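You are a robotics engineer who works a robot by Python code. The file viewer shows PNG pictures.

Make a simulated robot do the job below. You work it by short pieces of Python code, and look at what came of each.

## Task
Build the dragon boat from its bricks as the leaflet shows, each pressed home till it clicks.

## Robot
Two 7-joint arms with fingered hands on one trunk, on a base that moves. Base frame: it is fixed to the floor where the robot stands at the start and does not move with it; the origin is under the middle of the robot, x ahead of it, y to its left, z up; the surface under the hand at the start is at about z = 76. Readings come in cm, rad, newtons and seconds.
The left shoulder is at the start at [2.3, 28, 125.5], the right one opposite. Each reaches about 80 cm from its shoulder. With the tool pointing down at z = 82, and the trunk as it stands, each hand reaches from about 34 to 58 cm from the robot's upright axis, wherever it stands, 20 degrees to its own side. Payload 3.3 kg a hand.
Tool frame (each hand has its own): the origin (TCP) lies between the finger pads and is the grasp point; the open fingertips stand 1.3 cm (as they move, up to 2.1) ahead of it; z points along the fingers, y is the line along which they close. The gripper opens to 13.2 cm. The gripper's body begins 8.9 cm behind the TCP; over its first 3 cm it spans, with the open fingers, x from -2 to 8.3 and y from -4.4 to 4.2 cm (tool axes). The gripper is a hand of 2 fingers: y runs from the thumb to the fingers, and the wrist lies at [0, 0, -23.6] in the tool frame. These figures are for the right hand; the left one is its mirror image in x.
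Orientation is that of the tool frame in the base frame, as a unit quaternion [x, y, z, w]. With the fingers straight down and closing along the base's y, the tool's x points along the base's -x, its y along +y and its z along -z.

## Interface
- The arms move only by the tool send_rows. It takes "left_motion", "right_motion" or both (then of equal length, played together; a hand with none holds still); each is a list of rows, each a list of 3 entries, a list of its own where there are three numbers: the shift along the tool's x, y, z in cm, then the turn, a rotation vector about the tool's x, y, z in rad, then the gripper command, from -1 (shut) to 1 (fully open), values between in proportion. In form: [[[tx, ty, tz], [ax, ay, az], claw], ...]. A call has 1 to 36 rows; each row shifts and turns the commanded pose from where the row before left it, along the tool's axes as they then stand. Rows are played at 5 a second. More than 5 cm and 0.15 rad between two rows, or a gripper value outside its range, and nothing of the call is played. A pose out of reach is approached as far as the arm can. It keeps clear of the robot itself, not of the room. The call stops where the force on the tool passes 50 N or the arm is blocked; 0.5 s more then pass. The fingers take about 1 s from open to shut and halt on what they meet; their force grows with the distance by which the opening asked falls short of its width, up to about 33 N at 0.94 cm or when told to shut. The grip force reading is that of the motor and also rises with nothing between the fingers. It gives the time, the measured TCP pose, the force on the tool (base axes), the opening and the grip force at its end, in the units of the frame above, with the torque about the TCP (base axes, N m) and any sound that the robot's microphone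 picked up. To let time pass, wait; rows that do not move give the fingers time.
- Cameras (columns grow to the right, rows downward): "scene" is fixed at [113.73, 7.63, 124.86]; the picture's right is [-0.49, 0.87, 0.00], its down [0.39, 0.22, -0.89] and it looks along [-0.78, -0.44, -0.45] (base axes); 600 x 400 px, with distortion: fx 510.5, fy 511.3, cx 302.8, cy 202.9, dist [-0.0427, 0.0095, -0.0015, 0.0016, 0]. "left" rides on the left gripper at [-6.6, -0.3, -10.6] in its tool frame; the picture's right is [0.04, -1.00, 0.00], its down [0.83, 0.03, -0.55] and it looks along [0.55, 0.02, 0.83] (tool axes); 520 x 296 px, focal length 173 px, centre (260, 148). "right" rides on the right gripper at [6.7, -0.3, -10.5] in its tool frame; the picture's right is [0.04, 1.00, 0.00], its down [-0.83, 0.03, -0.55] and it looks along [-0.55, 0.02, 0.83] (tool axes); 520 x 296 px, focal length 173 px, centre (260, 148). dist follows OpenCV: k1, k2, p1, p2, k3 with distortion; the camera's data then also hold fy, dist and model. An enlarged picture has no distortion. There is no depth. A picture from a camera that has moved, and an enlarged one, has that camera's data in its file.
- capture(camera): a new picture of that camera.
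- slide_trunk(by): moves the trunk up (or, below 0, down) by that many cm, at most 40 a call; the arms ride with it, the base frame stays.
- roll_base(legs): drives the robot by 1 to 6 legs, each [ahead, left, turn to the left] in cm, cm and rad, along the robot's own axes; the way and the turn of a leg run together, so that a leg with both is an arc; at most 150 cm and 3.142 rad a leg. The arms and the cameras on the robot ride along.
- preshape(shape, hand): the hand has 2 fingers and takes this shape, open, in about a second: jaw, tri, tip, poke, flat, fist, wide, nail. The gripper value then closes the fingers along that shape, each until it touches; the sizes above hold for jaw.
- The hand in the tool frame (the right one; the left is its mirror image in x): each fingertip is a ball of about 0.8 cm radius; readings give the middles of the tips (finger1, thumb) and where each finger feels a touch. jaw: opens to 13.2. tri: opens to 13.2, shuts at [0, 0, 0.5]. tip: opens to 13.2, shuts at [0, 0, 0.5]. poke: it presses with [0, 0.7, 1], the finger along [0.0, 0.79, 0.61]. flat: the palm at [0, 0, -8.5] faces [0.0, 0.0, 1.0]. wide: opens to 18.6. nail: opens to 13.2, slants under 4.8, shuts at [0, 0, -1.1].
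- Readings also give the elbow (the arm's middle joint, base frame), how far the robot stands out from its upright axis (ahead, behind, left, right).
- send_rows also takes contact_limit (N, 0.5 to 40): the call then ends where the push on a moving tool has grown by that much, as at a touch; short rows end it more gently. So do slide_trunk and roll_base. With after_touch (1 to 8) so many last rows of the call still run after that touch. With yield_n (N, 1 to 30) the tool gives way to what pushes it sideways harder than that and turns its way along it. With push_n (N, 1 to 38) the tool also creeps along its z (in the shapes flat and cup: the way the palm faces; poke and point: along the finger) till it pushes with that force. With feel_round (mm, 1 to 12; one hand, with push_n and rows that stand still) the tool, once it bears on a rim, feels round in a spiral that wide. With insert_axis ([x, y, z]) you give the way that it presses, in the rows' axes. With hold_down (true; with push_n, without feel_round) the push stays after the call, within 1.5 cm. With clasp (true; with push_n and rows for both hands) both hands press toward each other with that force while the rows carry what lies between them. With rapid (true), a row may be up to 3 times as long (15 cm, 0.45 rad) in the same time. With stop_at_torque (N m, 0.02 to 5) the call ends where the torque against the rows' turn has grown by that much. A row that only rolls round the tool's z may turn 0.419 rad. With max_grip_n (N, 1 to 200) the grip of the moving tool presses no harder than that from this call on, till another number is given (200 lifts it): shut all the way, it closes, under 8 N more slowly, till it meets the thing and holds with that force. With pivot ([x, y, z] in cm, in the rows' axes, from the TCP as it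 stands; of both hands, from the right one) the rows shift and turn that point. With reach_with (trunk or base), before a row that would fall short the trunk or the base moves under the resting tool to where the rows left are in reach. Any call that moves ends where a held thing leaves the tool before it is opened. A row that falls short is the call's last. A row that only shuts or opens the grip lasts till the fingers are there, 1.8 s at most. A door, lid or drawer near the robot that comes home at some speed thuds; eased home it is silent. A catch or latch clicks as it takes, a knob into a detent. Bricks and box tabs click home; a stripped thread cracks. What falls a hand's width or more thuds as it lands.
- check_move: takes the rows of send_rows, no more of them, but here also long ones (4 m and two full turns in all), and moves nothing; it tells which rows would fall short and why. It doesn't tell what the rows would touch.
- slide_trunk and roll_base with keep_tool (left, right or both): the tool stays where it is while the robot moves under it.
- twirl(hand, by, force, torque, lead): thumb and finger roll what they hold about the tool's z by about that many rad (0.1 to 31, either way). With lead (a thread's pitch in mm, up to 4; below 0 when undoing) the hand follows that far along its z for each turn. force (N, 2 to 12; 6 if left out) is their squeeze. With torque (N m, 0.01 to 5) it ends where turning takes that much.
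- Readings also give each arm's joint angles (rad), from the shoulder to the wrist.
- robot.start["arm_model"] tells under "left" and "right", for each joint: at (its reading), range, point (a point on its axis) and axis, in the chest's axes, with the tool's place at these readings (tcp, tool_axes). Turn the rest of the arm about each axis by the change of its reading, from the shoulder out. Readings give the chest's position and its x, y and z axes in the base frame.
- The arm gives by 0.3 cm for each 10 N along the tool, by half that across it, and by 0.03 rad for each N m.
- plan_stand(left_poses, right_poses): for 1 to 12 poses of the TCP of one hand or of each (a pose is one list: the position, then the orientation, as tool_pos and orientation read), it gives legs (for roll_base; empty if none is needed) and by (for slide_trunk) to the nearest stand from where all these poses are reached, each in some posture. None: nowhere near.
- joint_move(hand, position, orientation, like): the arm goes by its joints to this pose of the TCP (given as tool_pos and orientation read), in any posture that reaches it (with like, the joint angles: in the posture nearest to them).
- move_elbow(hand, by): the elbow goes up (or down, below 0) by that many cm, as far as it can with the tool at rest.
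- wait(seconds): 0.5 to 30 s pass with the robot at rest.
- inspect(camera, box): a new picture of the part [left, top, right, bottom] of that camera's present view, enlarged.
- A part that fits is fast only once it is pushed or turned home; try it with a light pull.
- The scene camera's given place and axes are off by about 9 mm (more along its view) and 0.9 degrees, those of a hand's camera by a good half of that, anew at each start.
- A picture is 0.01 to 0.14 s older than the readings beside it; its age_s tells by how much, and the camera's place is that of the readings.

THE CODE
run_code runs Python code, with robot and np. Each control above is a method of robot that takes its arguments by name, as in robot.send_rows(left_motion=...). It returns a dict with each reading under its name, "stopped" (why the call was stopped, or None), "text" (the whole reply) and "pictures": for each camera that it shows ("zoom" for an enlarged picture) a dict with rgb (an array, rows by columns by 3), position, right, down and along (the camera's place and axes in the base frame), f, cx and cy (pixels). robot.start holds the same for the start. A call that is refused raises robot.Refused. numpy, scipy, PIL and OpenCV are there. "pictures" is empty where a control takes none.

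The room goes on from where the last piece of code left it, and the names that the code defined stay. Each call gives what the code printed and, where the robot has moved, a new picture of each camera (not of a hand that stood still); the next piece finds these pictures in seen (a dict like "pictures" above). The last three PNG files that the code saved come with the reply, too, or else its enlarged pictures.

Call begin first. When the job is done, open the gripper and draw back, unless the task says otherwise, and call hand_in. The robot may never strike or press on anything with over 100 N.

Request:
begin()

```text
The code runs in /workdir/runs/start0.
time_s: 0.0
left_tool_pos: [28.39, -2.47, 108.57]
left_orientation: [0.001, 1.0, 0.001, -0.002]
left_ft_force: [0.1, -0.3, -0.7]
left_wrist_torque: [-0.01, -0.02, 0.01]
left_width: 13.21
left_grip_force: 0.0
left_shape: jaw
left_fingertips: [[0.05, 7.4, 0.51], [0.08, -7.48, 0.47]]
left_joint angles: [2.094, -0.234, -1.552, 1.569, -1.461, 0.494, -1.307]
left_elbow: [26.37, 18.54, 138.9]
right_tool_pos: [30.9, -32.68, 100.09]
right_orientation: [0.0, 1.0, 0.0, -0.001]
right_ft_force: [0.5, -0.1, 0.0]
right_wrist_torque: [-0.01, -0.01, -0.02]
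right_width: 13.19
right_grip_force: 0.1
right_shape: jaw
right_fingertips: [[0.02, 7.35, 0.48], [0.04, -7.37, 0.42]]
right_joint angles: [-0.773, 2.353, 0.724, 2.258, -1.065, 0.26, 1.307]
right_elbow: [19.01, -47.17, 139.29]
trunk travel left (down, up): [-53.6, 22.5]
robot x, y, heading: [-0.28, 0.04, -0.0]
stands out: [37.4, 28.0, 34.0, 55.0]
chest position: [0.71, -0.21, 125.5]
chest axes: [[0.9999, 0.0, -0.0159], [0.0, 1.0, 0.0019], [0.0159, -0.0019, 0.9999]]
at 0 s; pictures: scene, right, left
```

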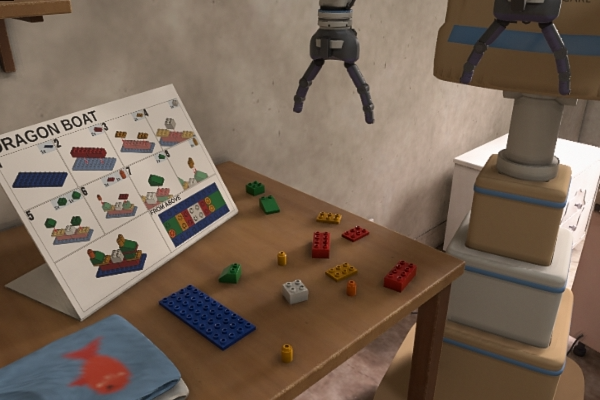

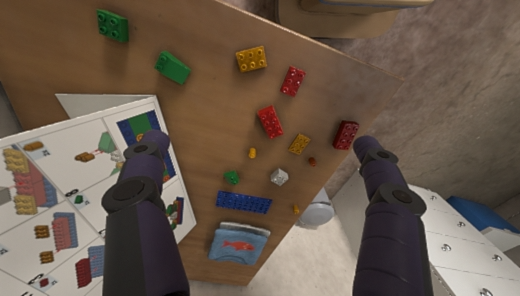

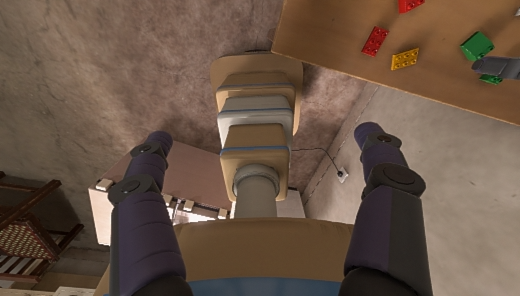

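```python
r=robot.inspect(camera="scene",box=[0,80,250,320])
print(r['text'])
print(robot.start.keys())
for k,v in robot.start['pictures'].items():
    print(k,{a:b for a,b in v.items() if a!='rgb'})
print(r['pictures']['zoom']['rgb'].shape)
```

```text
1.62 times; it has an f, cx and cy of its own
dict_keys(['stopped', 'text', 'time_s', 'left_tool_pos', 'left_orientation', 'left_ft_force', 'left_wrist_torque', 'left_width', 'left_grip_force', 'left_shape', 'left_fingertips', 'left_joint angles', 'left_elbow', 'right_tool_pos', 'right_orientation', 'right_ft_force', 'right_wrist_torque', 'right_width', 'right_grip_force', 'right_shape', 'right_fingertips', 'right_joint angles', 'right_elbow', 'trunk travel left (down, up)', 'robot x, y, heading', 'stands out', 'chest position', 'chest axes', 'pictures', 'arm_model'])
scene {'position': array([113.73,   7.63, 124.86]), 'right': array([-0.4911,  0.8711,  0.    ]), 'down': array([ 0.3887,  0.2191, -0.8949]), 'along': array([-0.7796, -0.4395, -0.4462]), 'f': 510.5, 'cx': 302.8, 'cy': 202.9, 'fy': 511.3, 'dist': array([-0.0427,  0.0095, -0.0015,  0.0016,  0.    ]), 'model': 'radial', 'age_s': 0.056}
right {'position': array([ 24.3 , -33.05, 110.75]), 'right': array([-3.990e-02,  9.992e-01, -5.000e-04]), 'down': array([0.8329, 0.0335, 0.5524]), 'along': array([ 0.552 ,  0.0216, -0.8336]), 'f': 172.7, 'cx': 260.0, 'cy': 148.0, 'age_s': 0.021}
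left {'position': array([ 34.98,  -3.  , 119.1 ]), 'right': array([-0.0407, -0.9992, -0.0021]), 'down': array([-0.8318,  0.0327,  0.554 ]), 'along': array([-0.5535,  0.0242, -0.8325]), 'f': 172.7, 'cx': 260.0, 'cy': 148.0, 'age_s': 0.037}
(396, 600, 3)
at 0 s; pictures: 002_zoom.png
```

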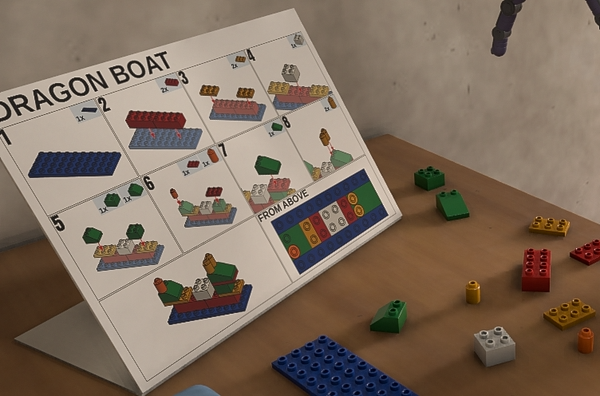

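```python
from PIL import Image
import cv2
def zoom(cam,box,name,scale=1):
    r=robot.inspect(camera=cam,box=box)
    z=r['pictures']['zoom']
    im=Image.fromarray(z['rgb'])
    if scale!=1: im=im.resize((int(im.width*scale),int(im.height*scale)),Image.LANCZOS)
    im.save(name)
    return z
zoom('scene',[0,130,120,210],'a.png',2)
zoom('scene',[105,90,215,170],'b.png',2)
zoom('scene',[20,185,140,265],'c.png',2)
```

```text
at 0 s; pictures: a.png, b.png, c.png
```

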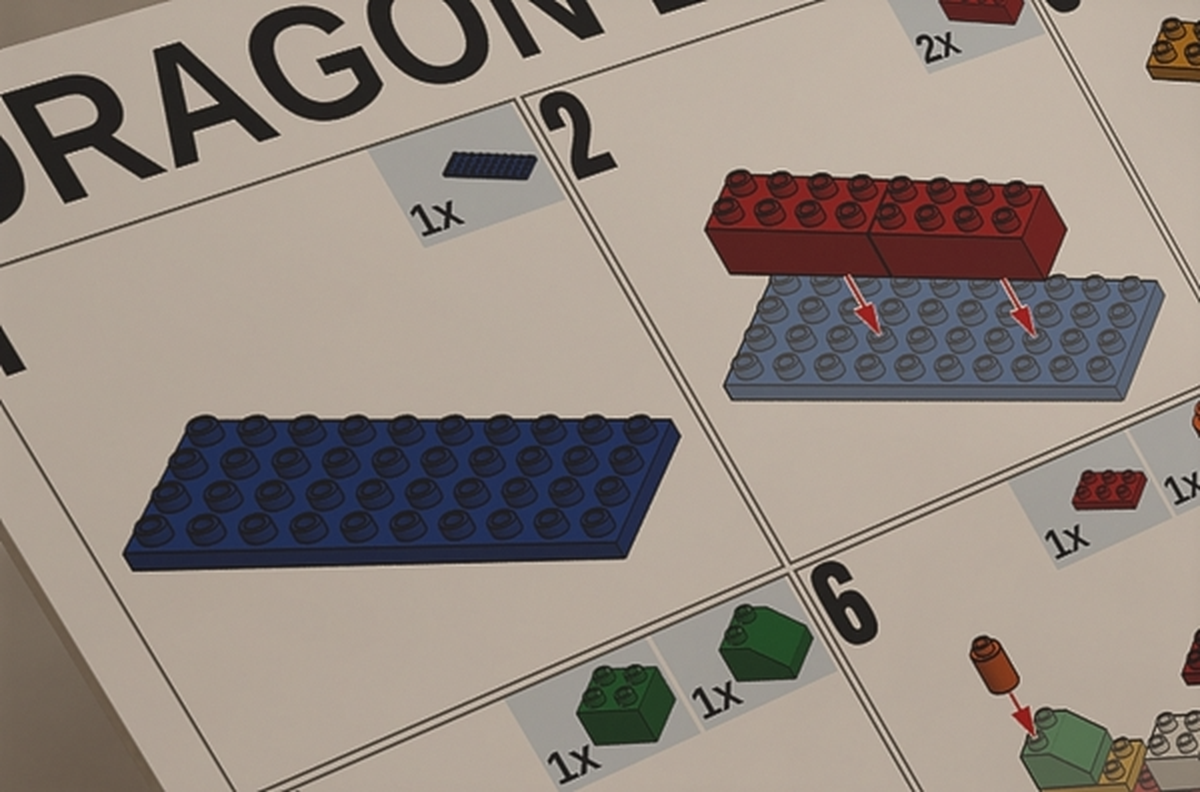

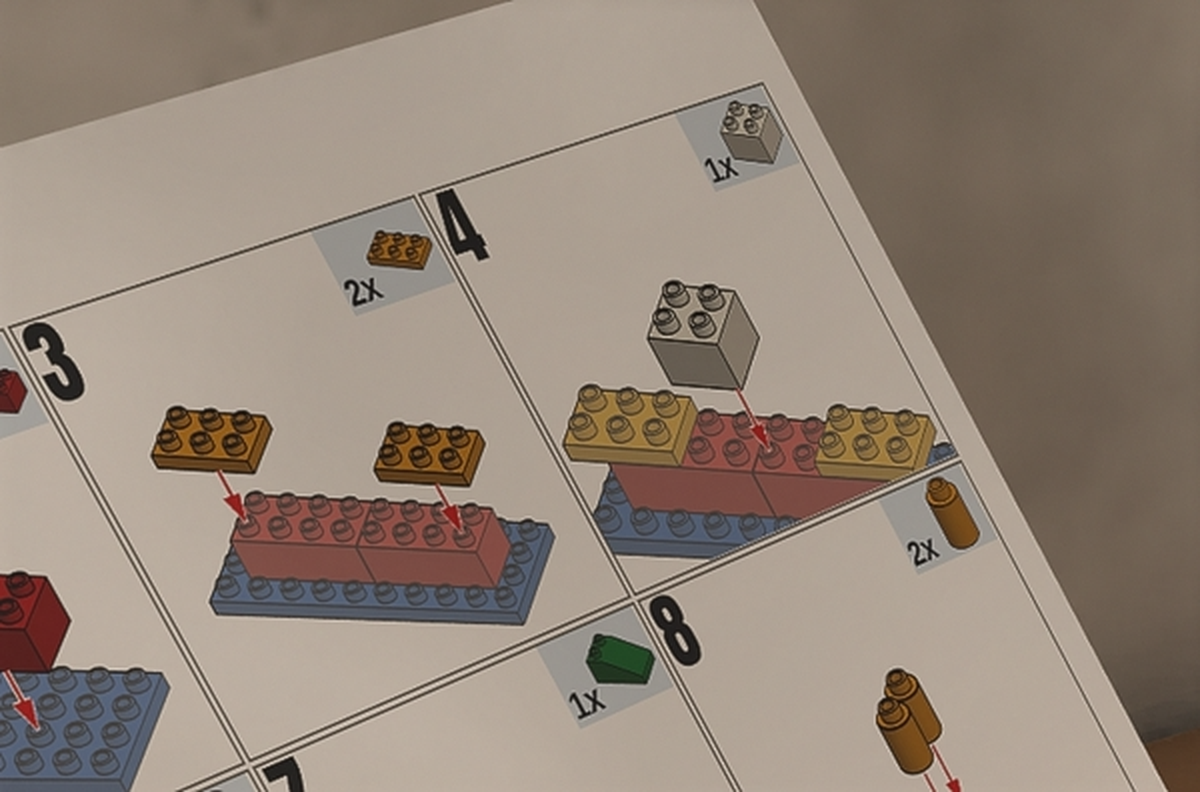

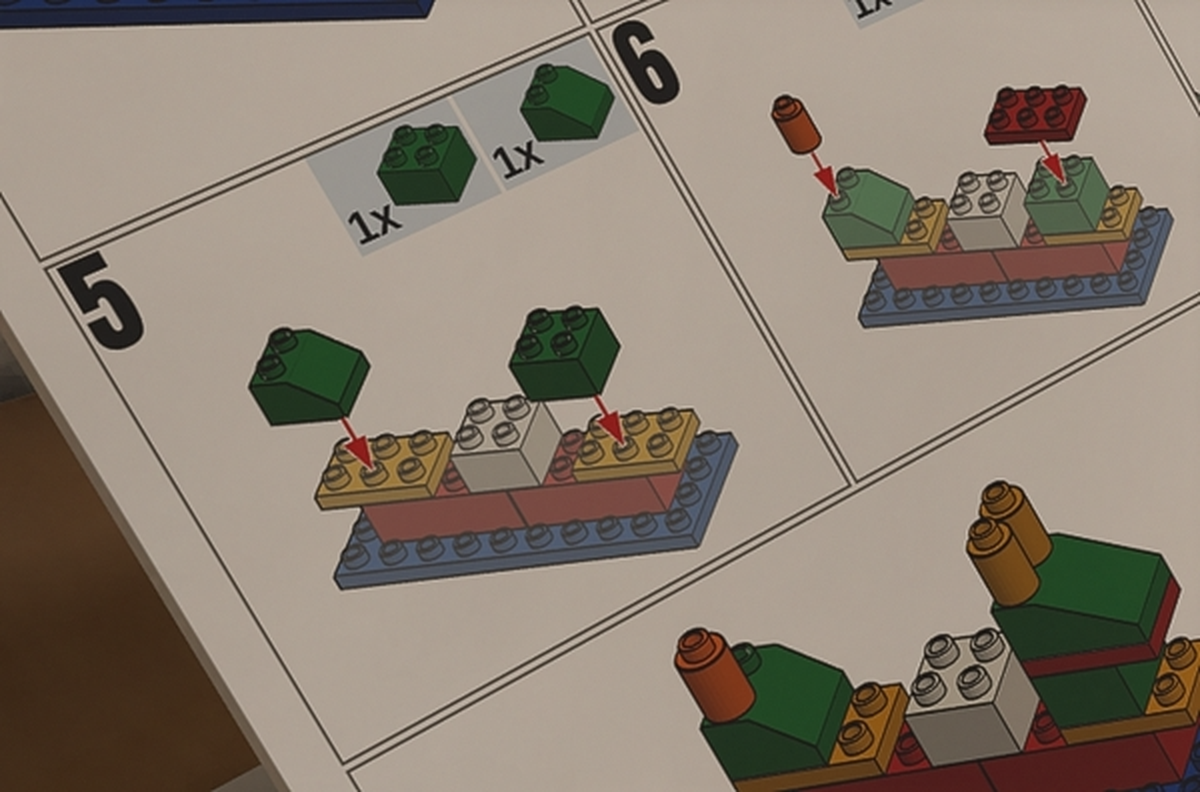

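```python
zoom('scene',[125,140,225,215],'a.png',2)
zoom('scene',[145,175,245,255],'b.png',2)
zoom('scene',[70,225,170,295],'c.png',2)
```

```text
at 0 s; pictures: a.png, b.png, c.png
```

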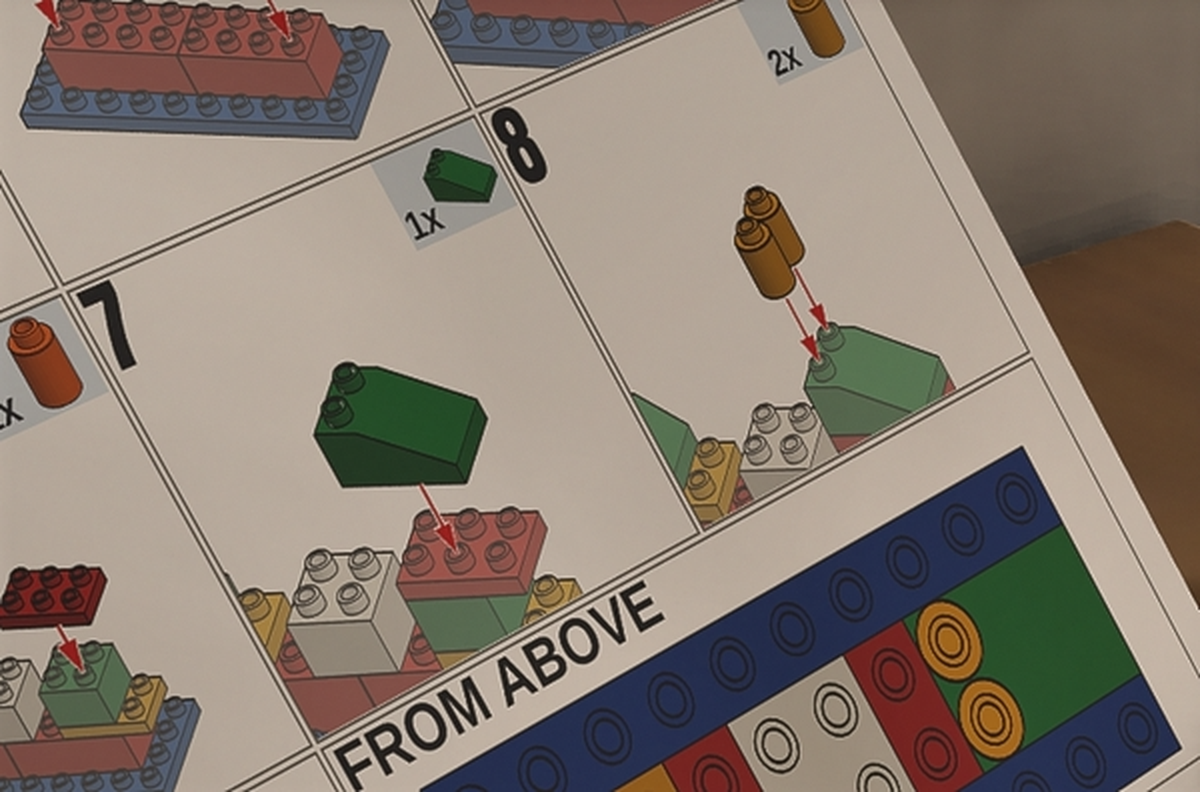

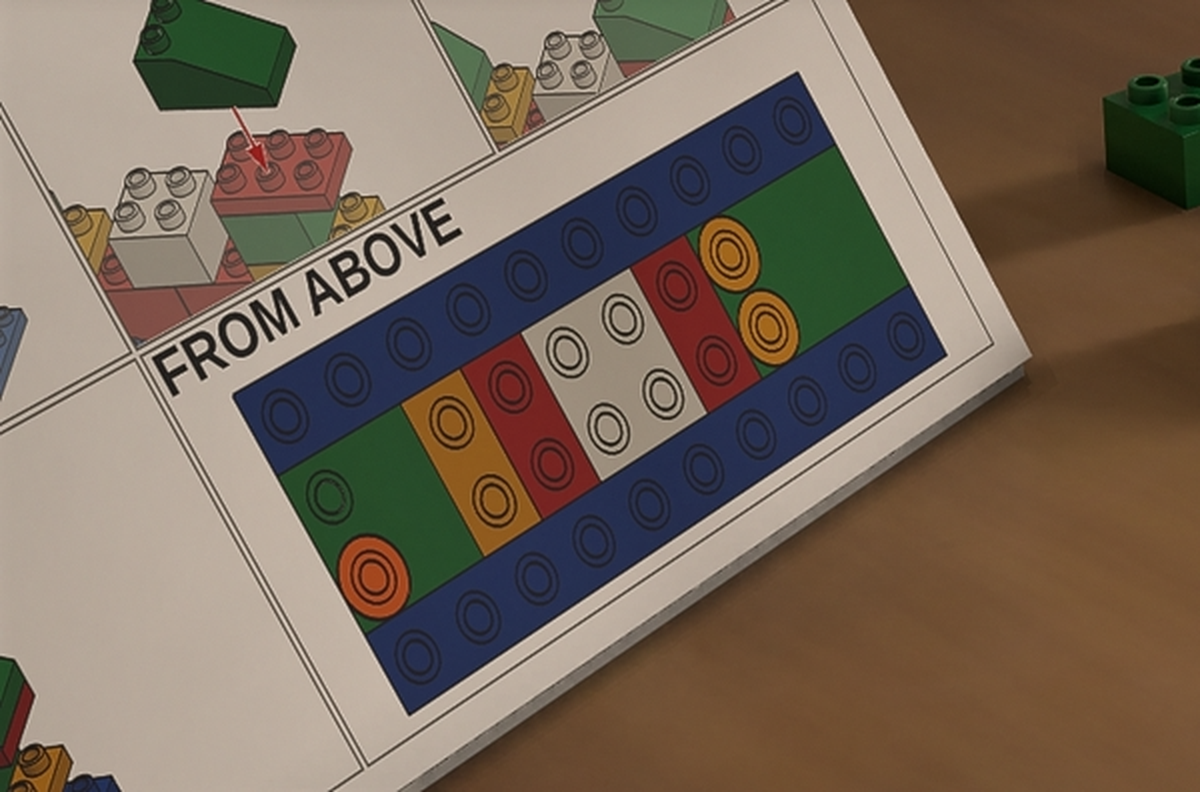

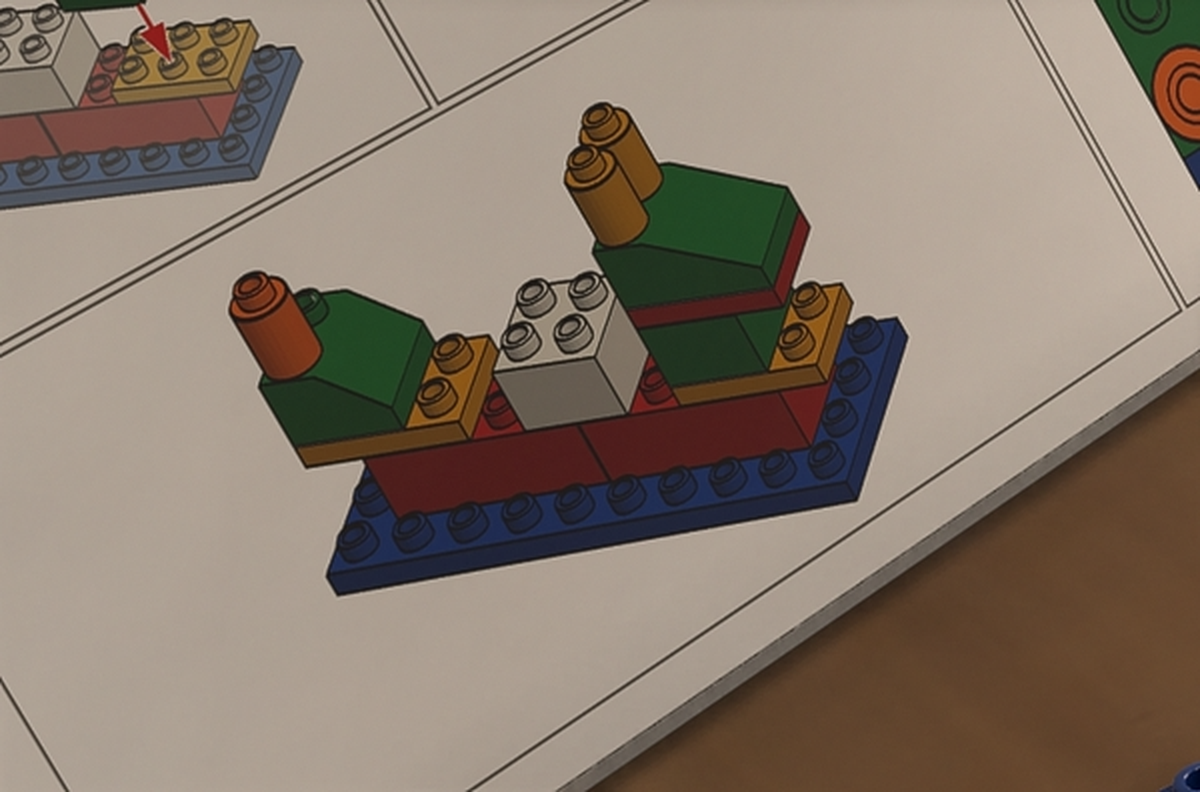

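```python
zoom('scene',[230,170,380,270],'a.png',2)
zoom('scene',[260,230,430,330],'b.png',2)
zoom('scene',[150,250,310,375],'c.png',2)
import json
print(robot.start['arm_model'])
```

```text
{'left': {'at': [2.09457, -0.23318, -1.55177, 1.56888, -1.46136, 0.49375, -1.3069], 'range': [[-1.15192, 2.96706], [-0.40143, 2.56563], [-2.56563, 2.56563], [0.03491, 2.51327], [-1.46608, 1.46608], [-2.00713, 2.00713], [-3.00197, 3.00197]], 'point': [[1.59, 21.66, 0.05], [1.6, 28.26, 0.04], [8.94, 26.25, 4.32], [25.49, 18.81, 14.02], [23.76, -1.11, 13.49], [27.11, -2.01, 7.32], [27.21, -2.03, 1.82]], 'axis': [[0.0, -1.0, 0.0019], [-0.503, 0.0017, 0.8643], [-0.8409, 0.2301, -0.4898], [0.4991, -0.0201, -0.8663], [-0.8413, 0.2283, -0.49], [0.2609, 0.9654, 0.0019], [-0.0183, 0.003, 0.9998]], 'slides': [False, False, False, False, False, False, False], 'tcp': [27.54, -2.08, -16.31], 'tool_axes': [[-0.9998, 0.0001, -0.0183], [0.0001, 1.0, -0.003], [0.0183, -0.003, -0.9998]]}, 'right': {'at': [-0.77266, 2.35201, 0.72414, 2.25915, -1.065, 0.25988, 1.3076], 'range': [[-1.15192, 2.96706], [-0.40143, 2.56563], [-2.56563, 2.56563], [0.03491, 2.51327], [-1.46608, 1.46608], [-2.00713, 2.00713], [-3.00197, 3.00197]], 'point': [[1.59, -21.18, 0.13], [1.59, -27.78, 0.15], [5.87, -33.98, 4.58], [18.31, -47.11, 14.39], [28.01, -31.77, 5.97], [29.89, -32.27, -0.83], [29.99, -32.29, -6.33]], 'axis': [[0.0, -1.0, 0.0019], [-0.7183, 0.0014, 0.6957], [0.4899, -0.7091, 0.5072], [-0.1058, 0.5291, 0.8419], [0.9281, -0.2515, 0.2747], [0.2611, 0.9653, 0.0016], [0.0182, -0.0032, -0.9998]], 'slides': [False, False, False, False, False, False, False], 'tcp': [30.32, -32.35, -24.46], 'tool_axes': [[-0.9998, 0.0009, -0.0182], [0.001, 1.0, -0.0032], [0.0182, -0.0032, -0.9998]]}}
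at 0 s; pictures: a.png, b.png, c.png
```

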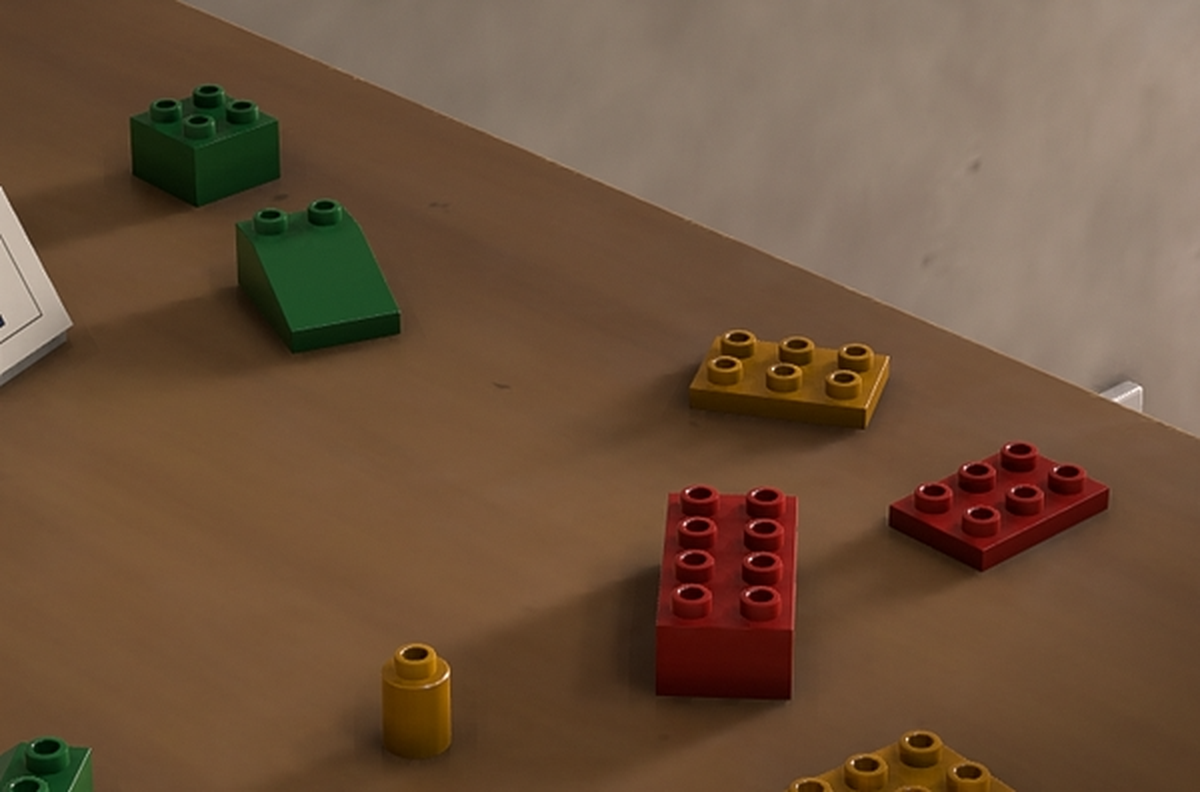

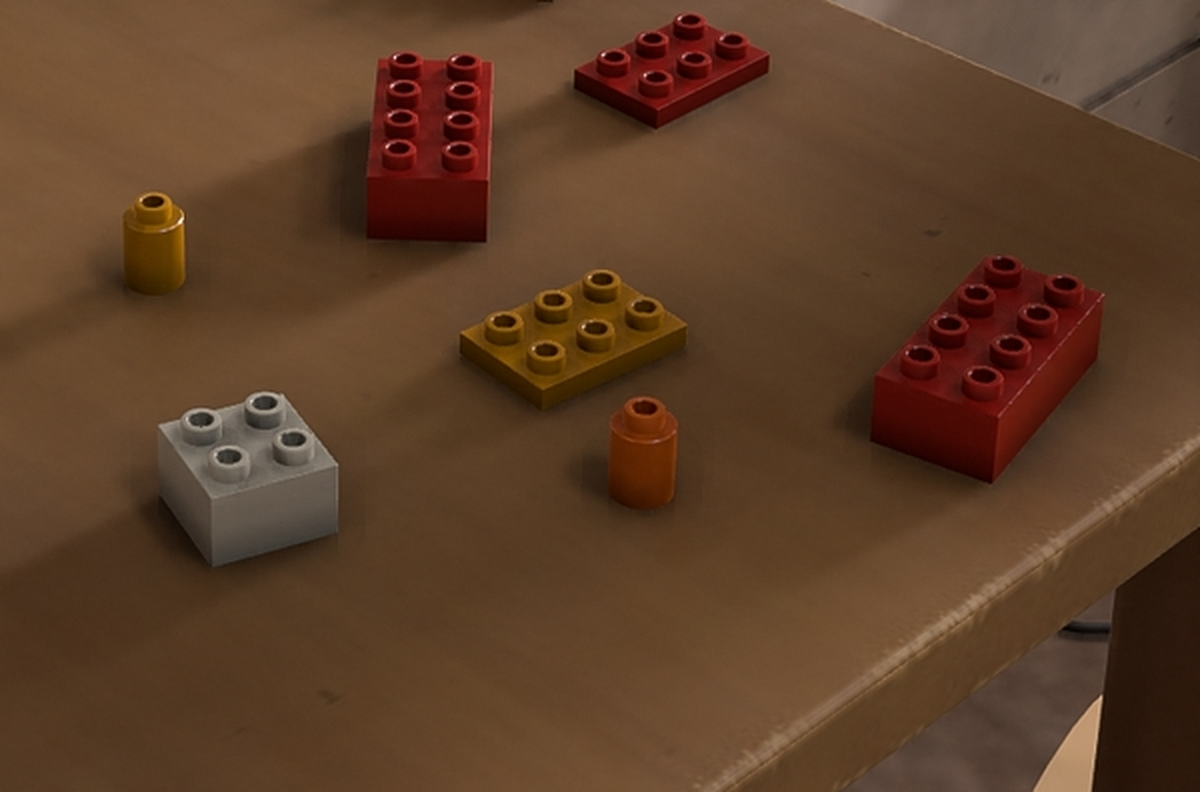

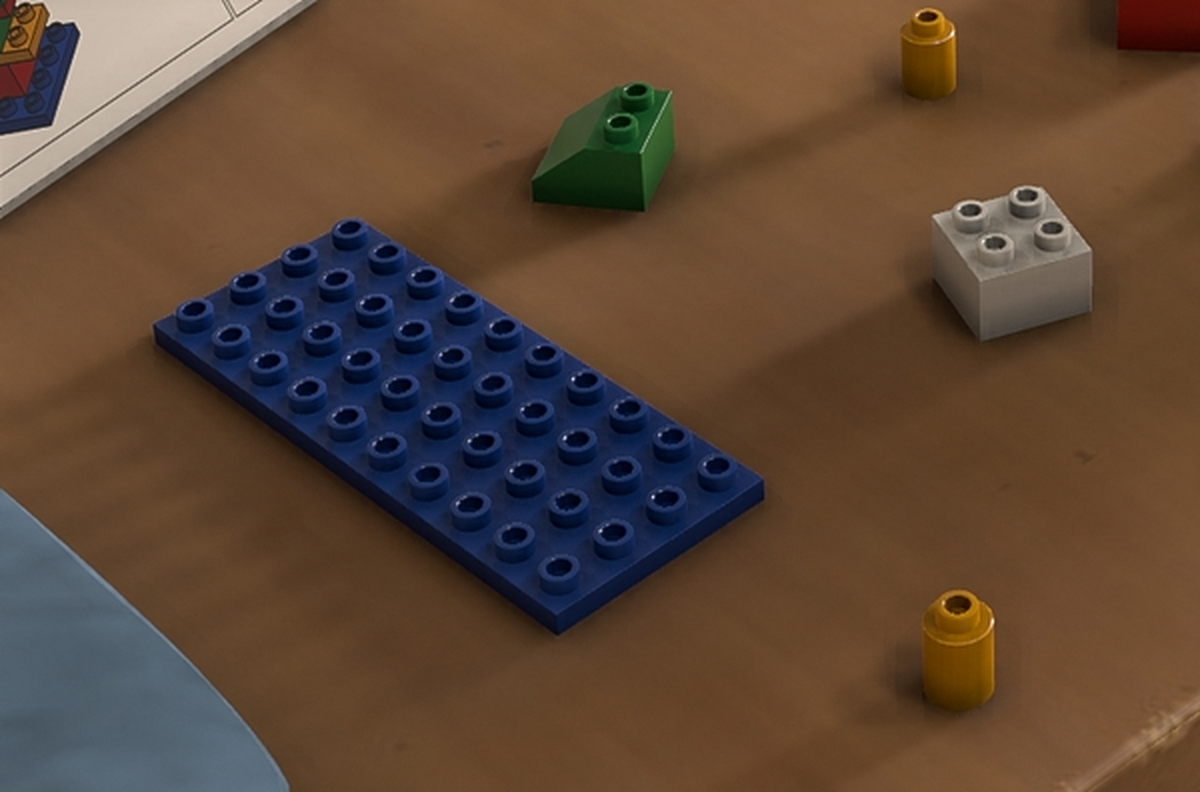

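```python
from scipy.spatial.transform import Rotation as Rot
def ray(p,u,v):
    fy=p.get('fy',p['f'])
    if 'dist' in p and p['dist'] is not None:
        K=np.array([[p['f'],0,p['cx']],[0,fy,p['cy']],[0,0,1]])
        x,y=cv2.undistortPoints(np.array([[[u,v]]],float),K,np.array(p['dist']))[0,0]
    else:
        x,y=(u-p['cx'])/p['f'],(v-p['cy'])/fy
    d=np.array(p['along'])+x*np.array(p['right'])+y*np.array(p['down'])
    return np.array(p['position']),d/np.linalg.norm(d)
def hit(p,u,v,z):
    o,d=ray(p,u,v); return o+d*(z-o[2])/d[2]
S=robot.start['pictures']['scene']
for n,(u,v,z) in dict(green22=(255,186,78),slope3=(269,203,77.5),yelA=(329,216,77),redpl=(355,232,77),red1=(321,241,78),yround1=(282,254,78),yelB=(341,270,77),red2=(400,272,78),orange=(352,284,78),white=(295,286,78),slope2=(232,270,78),yround2=(287,347,78),b1=(160,303,76),b2=(190,285,76.6),b3=(257,327,76.6),b4=(223,350,76),corner=(466,263,76),tback=(228,161,76),tfront=(258,399,76),leaf1=(81,320,76),leaf2=(238,213,76),leaftop=(174,85,95),cloth=(188,395,76),cloth2=(122,316,77)).items():
    print(n,hit(S,u,v,z).round(1))
Rr=robot.start['pictures']['right']
for n,(u,v,z) in dict(green22=(112,24,78),slope3=(172,66,77.5),yelA=(251,58,77),red2=(346,134,78),corner=(405,80,76),b1=(216,211,76.6),b2=(219,191,76.6),b3=(272,198,76.6),b4=(267,213,76.6)).items():
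    print(n,hit(Rr,u,v,z).round(1))
z=zoom('right',[180,90,380,270],'a.png',2)
```

```text
green22 [ 29.8 -51.8  78. ]
slope3 [ 34.5 -45.1  77.5]
yelA [ 32.6 -32.1  77. ]
redpl [ 36.  -24.9  77. ]
red1 [ 43.6 -28.2  78. ]
yround1 [ 50.7 -32.   78. ]
yelB [ 48.8 -21.7  77. ]
red2 [ 46.  -12.5  78. ]
orange [ 52.8 -17.9  78. ]
white [ 57.6 -25.4  78. ]
slope2 [ 58.9 -36.6  78. ]
yround2 [ 69.9 -19.5  78. ]
b1 [ 69.4 -42.7  76. ]
b2 [ 64.1 -41.2  76.6]
b3 [ 67.2 -26.1  76.6]
b4 [ 72.9 -27.9  76. ]
corner [34.8 -4.2 76. ]
tback [ 16.8 -69.1  76. ]
tfront [ 77.6 -19.   76. ]
leaf1 [ 78.4 -50.1  76. ]
leaf2 [ 39.  -49.9  76. ]
leaftop [ 20.6 -81.3  95. ]
cloth [ 81.4 -26.8  76. ]
cloth2 [ 75.4 -44.4  77. ]
green22 [ 24.  -55.9  78. ]
slope3 [ 29.7 -48.3  77.5]
yelA [ 27.9 -34.5  77. ]
red2 [ 41.6 -13.8  78. ]
corner [30.6 -5.  76. ]
b1 [ 71.1 -45.   76.6]
b2 [ 62.  -43.2  76.6]
b3 [ 64.4 -27.9  76.6]
b4 [ 71.4 -29.   76.6]
at 0 s; pictures: a.png
```

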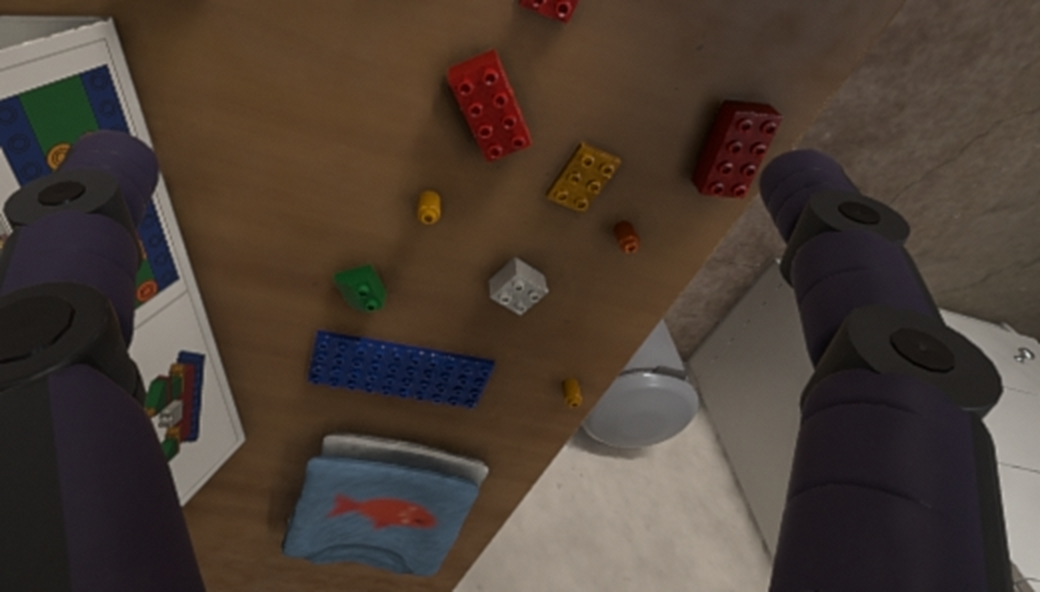

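```python
def tri(rays):
    A=np.zeros((3,3));b=np.zeros(3)
    for o,d in rays:
        M=np.eye(3)-np.outer(d,d);A+=M;b+=M@o
    p=np.linalg.solve(A,b)
    return p,[round(float(np.linalg.norm(np.cross(p-o,d))),2) for o,d in rays]
for n,a,b in [('green22',(255.5,184),(112,24)),('yelA',(329,215.5),(251,58)),('red2',(400.5,271),(348,133)),('corner',(466,263),(405,80)),('white',(295,286),(279.5,178)),('yr2',(287.5,345.5),(295.5,211)),('orange',(352,283),(312,162))]:
    print(n,tri([ray(S,*a),ray(Rr,*b)]))
L=robot.start['pictures']['left']
print(tri([ray(S,466,263),ray(L,271,54)]),tri([ray(Rr,405,80),ray(L,271,54)]))
print(tri([ray(Rr,251,58),ray(L,405,59)]))
```

```text
green22 (array([ 23.7570958 , -56.68201613,  75.53189369]), [0.81, 0.81])
yelA (array([ 28.12423347, -34.46027142,  74.42814561]), [0.15, 0.15])
red2 (array([ 42.49036143, -12.90714944,  76.14778616]), [0.56, 0.56])
corner (array([31.13432022, -4.30212533, 74.18806617]), [0.62, 0.62])
white (array([ 56.13042645, -26.44877342,  76.73526741]), [0.15, 0.15])
yr2 (array([ 69.02085205, -20.19942144,  77.29360557]), [0.23, 0.23])
orange (array([ 50.63811111, -18.88264291,  76.51424644]), [0.06, 0.06])
(array([30.7960318 , -5.07804634, 73.48466413]), [0.23, 0.23]) (array([30.82406366, -5.10644624, 75.96769668]), [0.24, 0.24])
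(array([ 28.44909085, -34.68761985,  76.16567072]), [0.47, 0.47])
at 0 s; pictures: none, as the robot has not moved
```

```python
for n,(u,v,z) in dict(bin1=(335,215,0),bin2=(310,228,0),bin3=(315,190,25),cab1=(343,196,0),cab2=(362,260,0),cabtop=(420,185,70)).items():
    print(n,hit(Rr,u,v,z).round(1))
for n,(u,v,z) in dict(base1=(211,58,25),base2=(302,57,25),base3=(246,51,10),back=(225,140,25)).items():
    print(n,hit(L,u,v,z).round(1))
def Rdown(yaw):
    # yaw 0: tool x = -X, y=+Y, z=-Z ; rotated about base z by yaw
    return Rot.from_euler('z',yaw)*Rot.from_quat([0,1,0,0])
def pose(p,yaw): return list(map(float,p))+list(map(float,Rdown(yaw).as_quat()))
for yaw in (-108,72):
    r=robot.plan_stand(right_poses=[pose([67,-30,78],np.radians(yaw)),pose([65,-42,84],np.radians(yaw))])
    print(yaw,r['text'])
    r=robot.plan_stand(left_poses=[pose([67,-30,78],np.radians(yaw)),pose([65,-42,84],np.radians(yaw))])
    print(yaw,r['text'])
z=zoom('left',[150,20,370,240],'a.png',2)
z=zoom('right',[260,130,520,296],'b.png',2)
z=zoom('scene',[350,200,600,400],'c.png',2)
```

```text
bin1 [177.6  50.7   0. ]
bin2 [201.8  29.5   0. ]
bin3 [115.3   9.6  25. ]
cab1 [148.7  50.2  -0. ]
cab2 [273.1 114.4   0. ]
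cabtop [63.8 21.3 70. ]
base1 [25.9 21.4 25. ]
base2 [ 24.5 -22.7  25. ]
base3 [27.1  5.3 10. ]
back [-20.6  21.7  25. ]
-108 legs: [[45.0, 22.5, 0.0]]
by: 0.0
-108 legs: [[7.5, -30.0, 0.0], [0.0, 0.0, -1.047]]
by: -10.0
72 legs: [[45.0, 22.5, 0.0]]
by: 0.0
72 legs: [[7.5, -30.0, 0.0], [0.0, 0.0, -1.047]]
by: -10.0
at 0 s; pictures: scene, a.png, b.png, c.png
```

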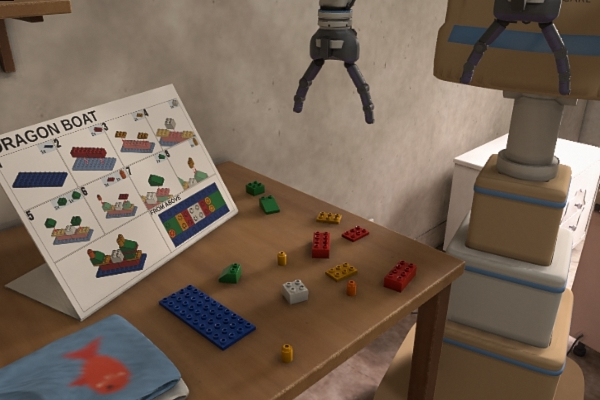

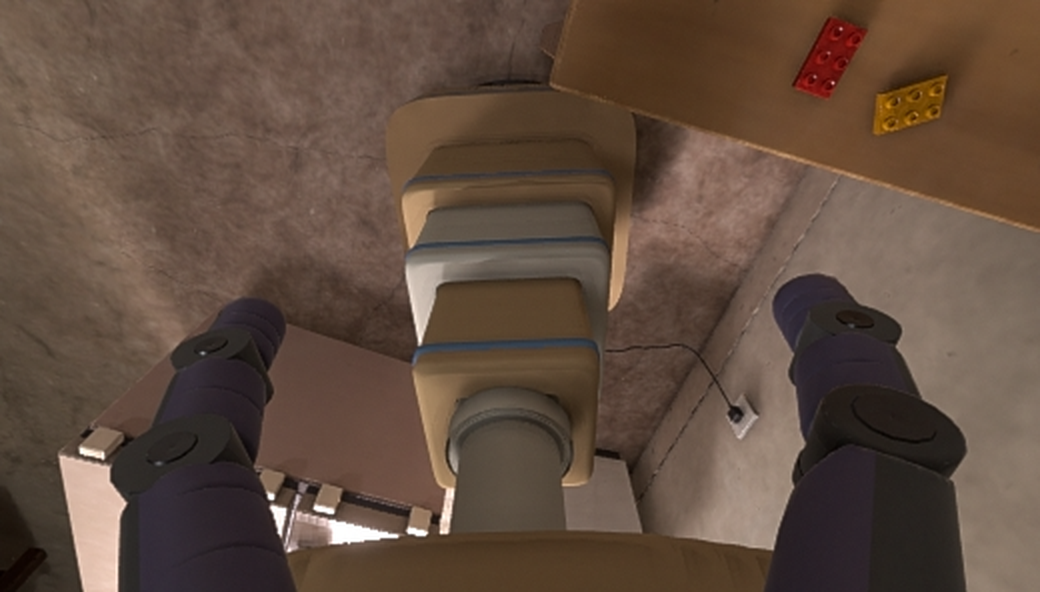

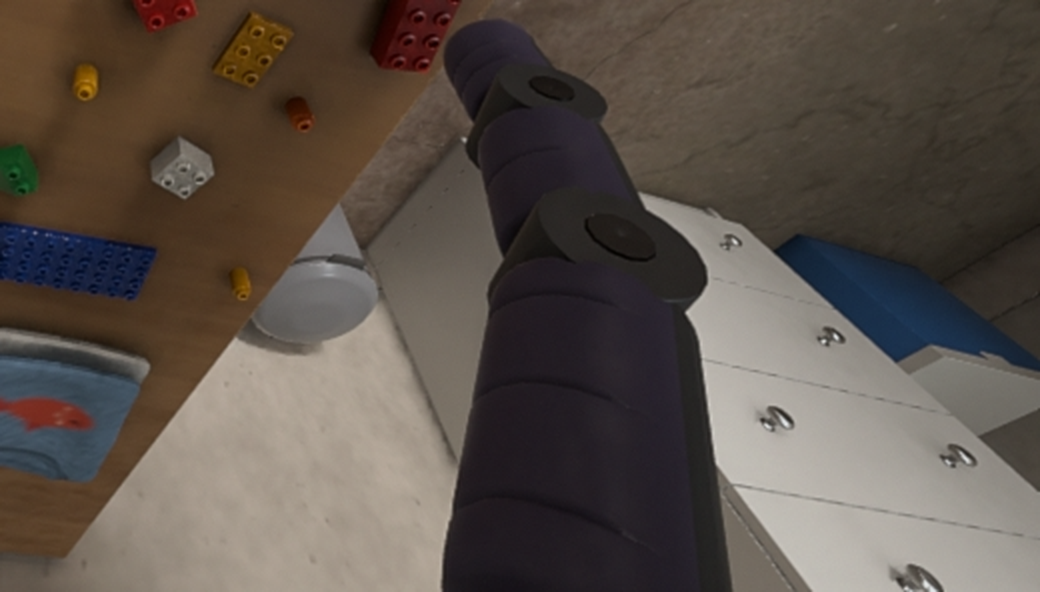

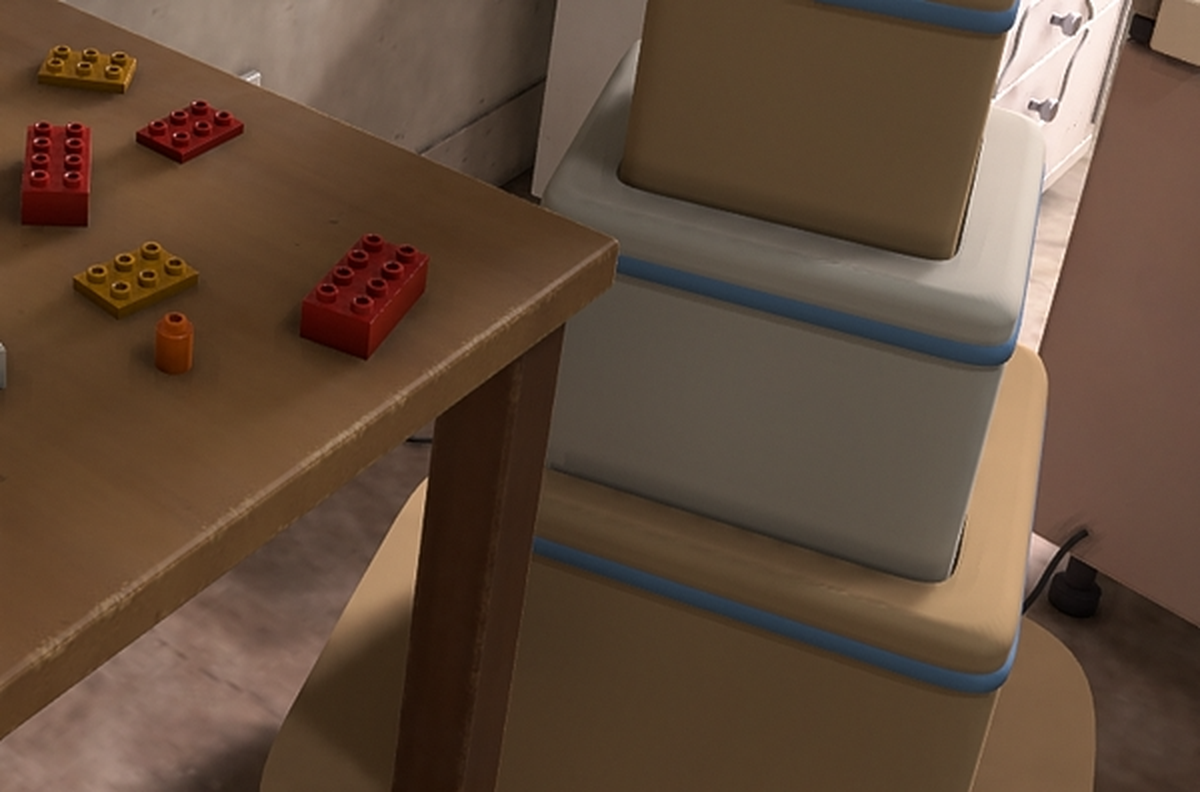

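```python
ST=dict(robot.start)
G={'left':1.0,'right':1.0}
def upd(r):
    for k,v in r.items():
        if k not in('pictures',): ST[k]=v
    return r
def cur(h): return np.array(ST[h+'_tool_pos'],float),Rot.from_quat(ST[h+'_orientation'])
def mkrows(h,pos,R=None,grip=None,step=3.0,astep=0.12,n=None,start=None):
    p0,R0=start if start else cur(h)
    pos=p0 if pos is None else np.array(pos,float)
    R=R0 if R is None else R
    g=G[h] if grip is None else grip
    rv=(R0.inv()*R).as_rotvec()
    n=n or int(max(1,np.ceil(np.linalg.norm(pos-p0)/step),np.ceil(np.linalg.norm(rv)/astep)))
    rows=[];Rc=R0
    for i in range(n):
        rows.append([list(map(float,Rc.inv().apply((pos-p0)/n))),list(map(float,rv/n)),float(g)])
        Rc=Rc*Rot.from_rotvec(rv/n)
    return rows
def brief(r,h):
    p,R=cur(h)
    yaw=np.degrees((R*Rot.from_quat([0,1,0,0]).inv()).as_euler('zyx'))
    ex={k:v for k,v in r.items() if k not in robot.start and k!='pictures'}
    print(h,'t',r.get('time_s'),'p',p,'ypr',yaw.round(2),'F',r.get(h+'_ft_force'),'w',r.get(h+'_width'),'gf',r.get(h+'_grip_force'),'stop:',r.get('stopped'),ex if ex else '')
def send(h,rows,quiet=False,**kw):
    r=None
    for i in range(0,len(rows),36):
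        r=upd(robot.send_rows(**{h+'_motion':rows[i:i+36]},**kw))
        if r['stopped']: break
    G[h]=rows[-1][2]
    if not quiet: brief(r,h)
    return r
def move(h,pos=None,R=None,grip=None,step=3.0,astep=0.12,n=None,quiet=False,**kw):
    return send(h,mkrows(h,pos,R,grip,step,astep,n),quiet,**kw)
def check(h,pos,R=None):
    r=robot.check_move(**{h+'_motion':mkrows(h,pos,R,step=5,astep=0.15)[:36]}); print(r['text']); return r
check('left',[35,25,112],Rdown(np.radians(-100)))
check('left',[35,25,112],Rdown(np.radians(150)))
check('left',[35,25,112],Rdown(np.radians(-150)))
```

```text
left hand would fall short: row 11, 12 (row 11: joint 3, 7 at its end (1 is at the shoulder); short by 1.6 cm and 0.087 rad; another posture of the arm reaches the last pose; with reach_with the robot looks for a place from which the rows are in reach)
left fingertips at the last pose, as now bent (base frame): [[42.0, 23.9, 111.5], [27.3, 26.4, 111.4]]
every row is in reach
left fingertips at the last pose, as now bent (base frame): [[31.0, 18.7, 111.5], [38.5, 31.6, 111.5]]
left hand would fall short: row 13, 14, 15, 16, 17, 18 (row 13: joint 3, 7 at its end (1 is at the shoulder); short by 1.8 cm and 0.157 rad; another posture of the arm reaches the last pose; with reach_with the robot looks for a place from which the rows are in reach)
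left fingertips at the last pose, as now bent (base frame): [[38.4, 18.7, 111.6], [31.0, 31.6, 111.5]]
at 0 s; pictures: scene
```

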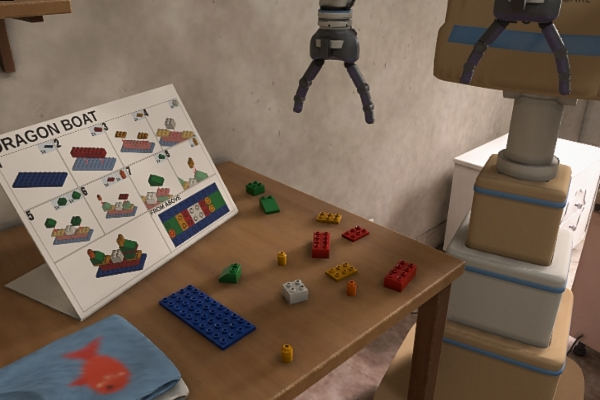

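```python
move('left',[35,25,112],Rdown(np.radians(150)))
move('left',[35,25,112],Rdown(np.radians(195)),grip=-1)
print(ST['left_joint angles'])
P=robot.capture(camera='left')['pictures']['left']
Image.fromarray(P['rgb']).resize((1300,740),Image.LANCZOS).save('a.png')
```

```text
left t 5.5 p [ 34.74  25.36 112.01] ypr [150.09   0.    -0.  ] F [0.2, 0.5, -0.3] w 13.21 gf 0.0 stop: None {"left joints allow a turn about the tool's z of": [3.84, -2.094]}
left t 7.4 p [ 34.98  24.68 111.96] ypr [-1.6494e+02 -1.6000e-01 -3.3000e-01] F [-0.4, 0.2, 0.4] w 9.4 gf 0.0 stop: None {"left joints allow a turn about the tool's z of": [4.712, -1.396]}
[2.45, 0.546, -2.093, 1.979, -1.255, 0.648, 1.607]
at 7 s; pictures: scene, left, a.png
```

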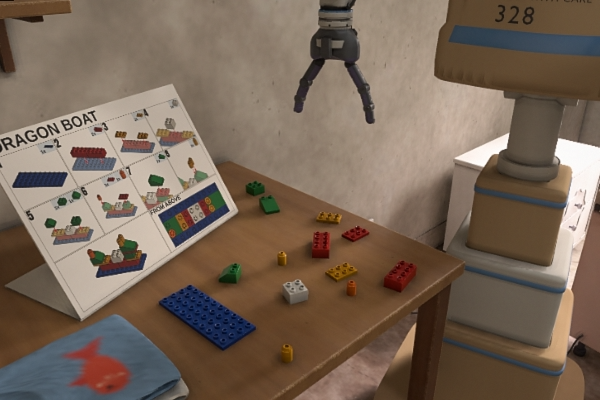

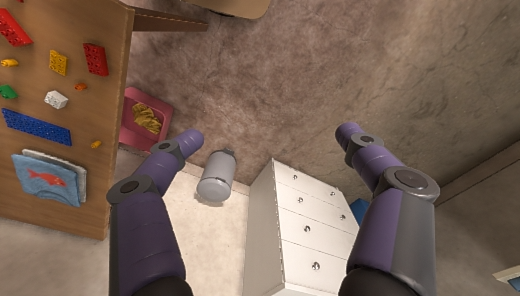

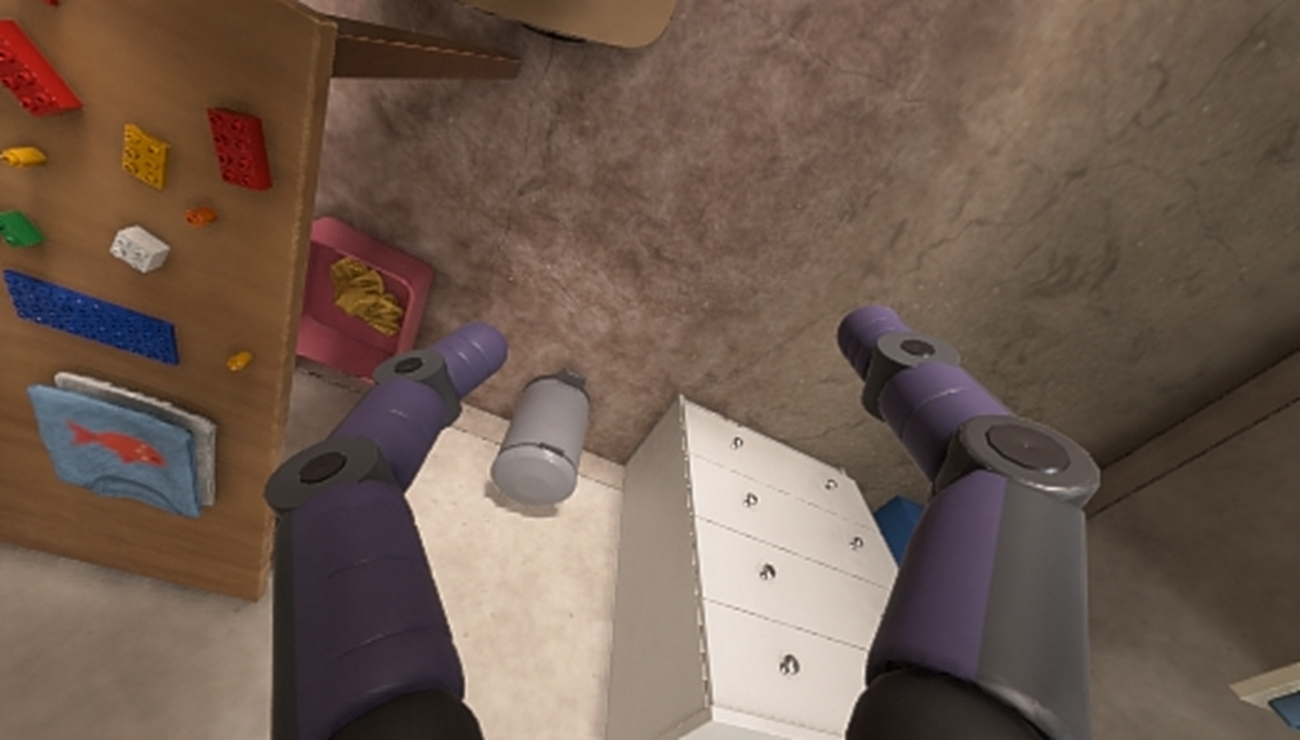

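```python
for n,(u,v,z) in dict(leg=(518,68,0),basket1=(328,217,25),basket2=(435,268,25),basket1b=(328,217,15),bin=(560,378,0),cab1=(682,396,0),cab2=(624,466,0),cab3=(842,470,0),wall=(462,405,0),cabtop=(712,708,100),base1=(640,47,10),base2=(675,5,10),tcorner=(335,22,76),tcorner2=(260,600,76),wallL=(1095,488,0),wallL2=(1298,370,0)).items():
    print(n,hit(P,u/2.5,v/2.5,z).round(1))
r=upd(robot.wait(seconds=1)); print(r['text'])
```

```text
leg [32.7 -8.1  0. ]
basket1 [ 68.3 -41.4  25. ]
basket2 [ 75.2 -18.8  25. ]
basket1b [ 72.4 -48.   15. ]
bin [118.6  10.6   0. ]
cab1 [116.8  53.8   0. ]
cab2 [155.9  40.2   0. ]
cab3 [138.4 126.    0. ]
wall [138.5 -22.8   0. ]
cabtop [ 93.6  46.1 100. ]
base1 [23.1 19.2 10. ]
base2 [15.  24.7 10. ]
tcorner [30.2 -4.  76. ]
tcorner2 [131.6 -35.5  76. ]
wallL [124.8 232.2   0. ]
wallL2 [ 59.9 253.2   0. ]
time_s: 10.5
left_tool_pos: [34.99, 24.66, 111.96]
left_orientation: [0.992, 0.129, 0.001, 0.003]
left_ft_force: [-0.3, -1.3, 0.7]
left_mean force: [0.07, 0.33, 0.04]
left_wrist_torque: [-0.01, 0.0, 0.0]
left_width: 3.92
left_grip_force: 0.1
left_shape: jaw
left_fingertips: [[0.06, 0.26, 0.39], [-0.03, -5.16, 0.56]]
left_joint angles: [2.452, 0.546, -2.093, 1.979, -1.255, 0.648, 1.604]
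left_elbow: [20.21, 41.26, 144.75]
right_tool_pos: [30.93, -32.76, 100.26]
right_orientation: [0.0, 1.0, 0.001, -0.001]
right_ft_force: [-0.6, 0.7, 0.1]
right_mean force: [0.22, 0.12, 0.17]
right_wrist_torque: [-0.03, 0.0, 0.02]
right_width: 13.19
right_grip_force: 0.1
right_shape: jaw
right_fingertips: [[0.02, 7.35, 0.48], [0.04, -7.37, 0.42]]
right_joint angles: [-0.77, 2.347, 0.723, 2.258, -1.066, 0.262, 1.302]
right_elbow: [19.12, -47.69, 139.4]
trunk travel left (down, up): [-53.6, 22.5]
robot x, y, heading: [-0.28, 0.04, -0.0]
stands out: [39.4, 28.0, 48.0, 54.9]
chest position: [0.62, -0.02, 125.39]
chest axes: [[0.9999, 0.0, -0.016], [0.0, 1.0, 0.0005], [0.016, -0.0005, 0.9999]]
at 11 s; pictures: scene, left
```

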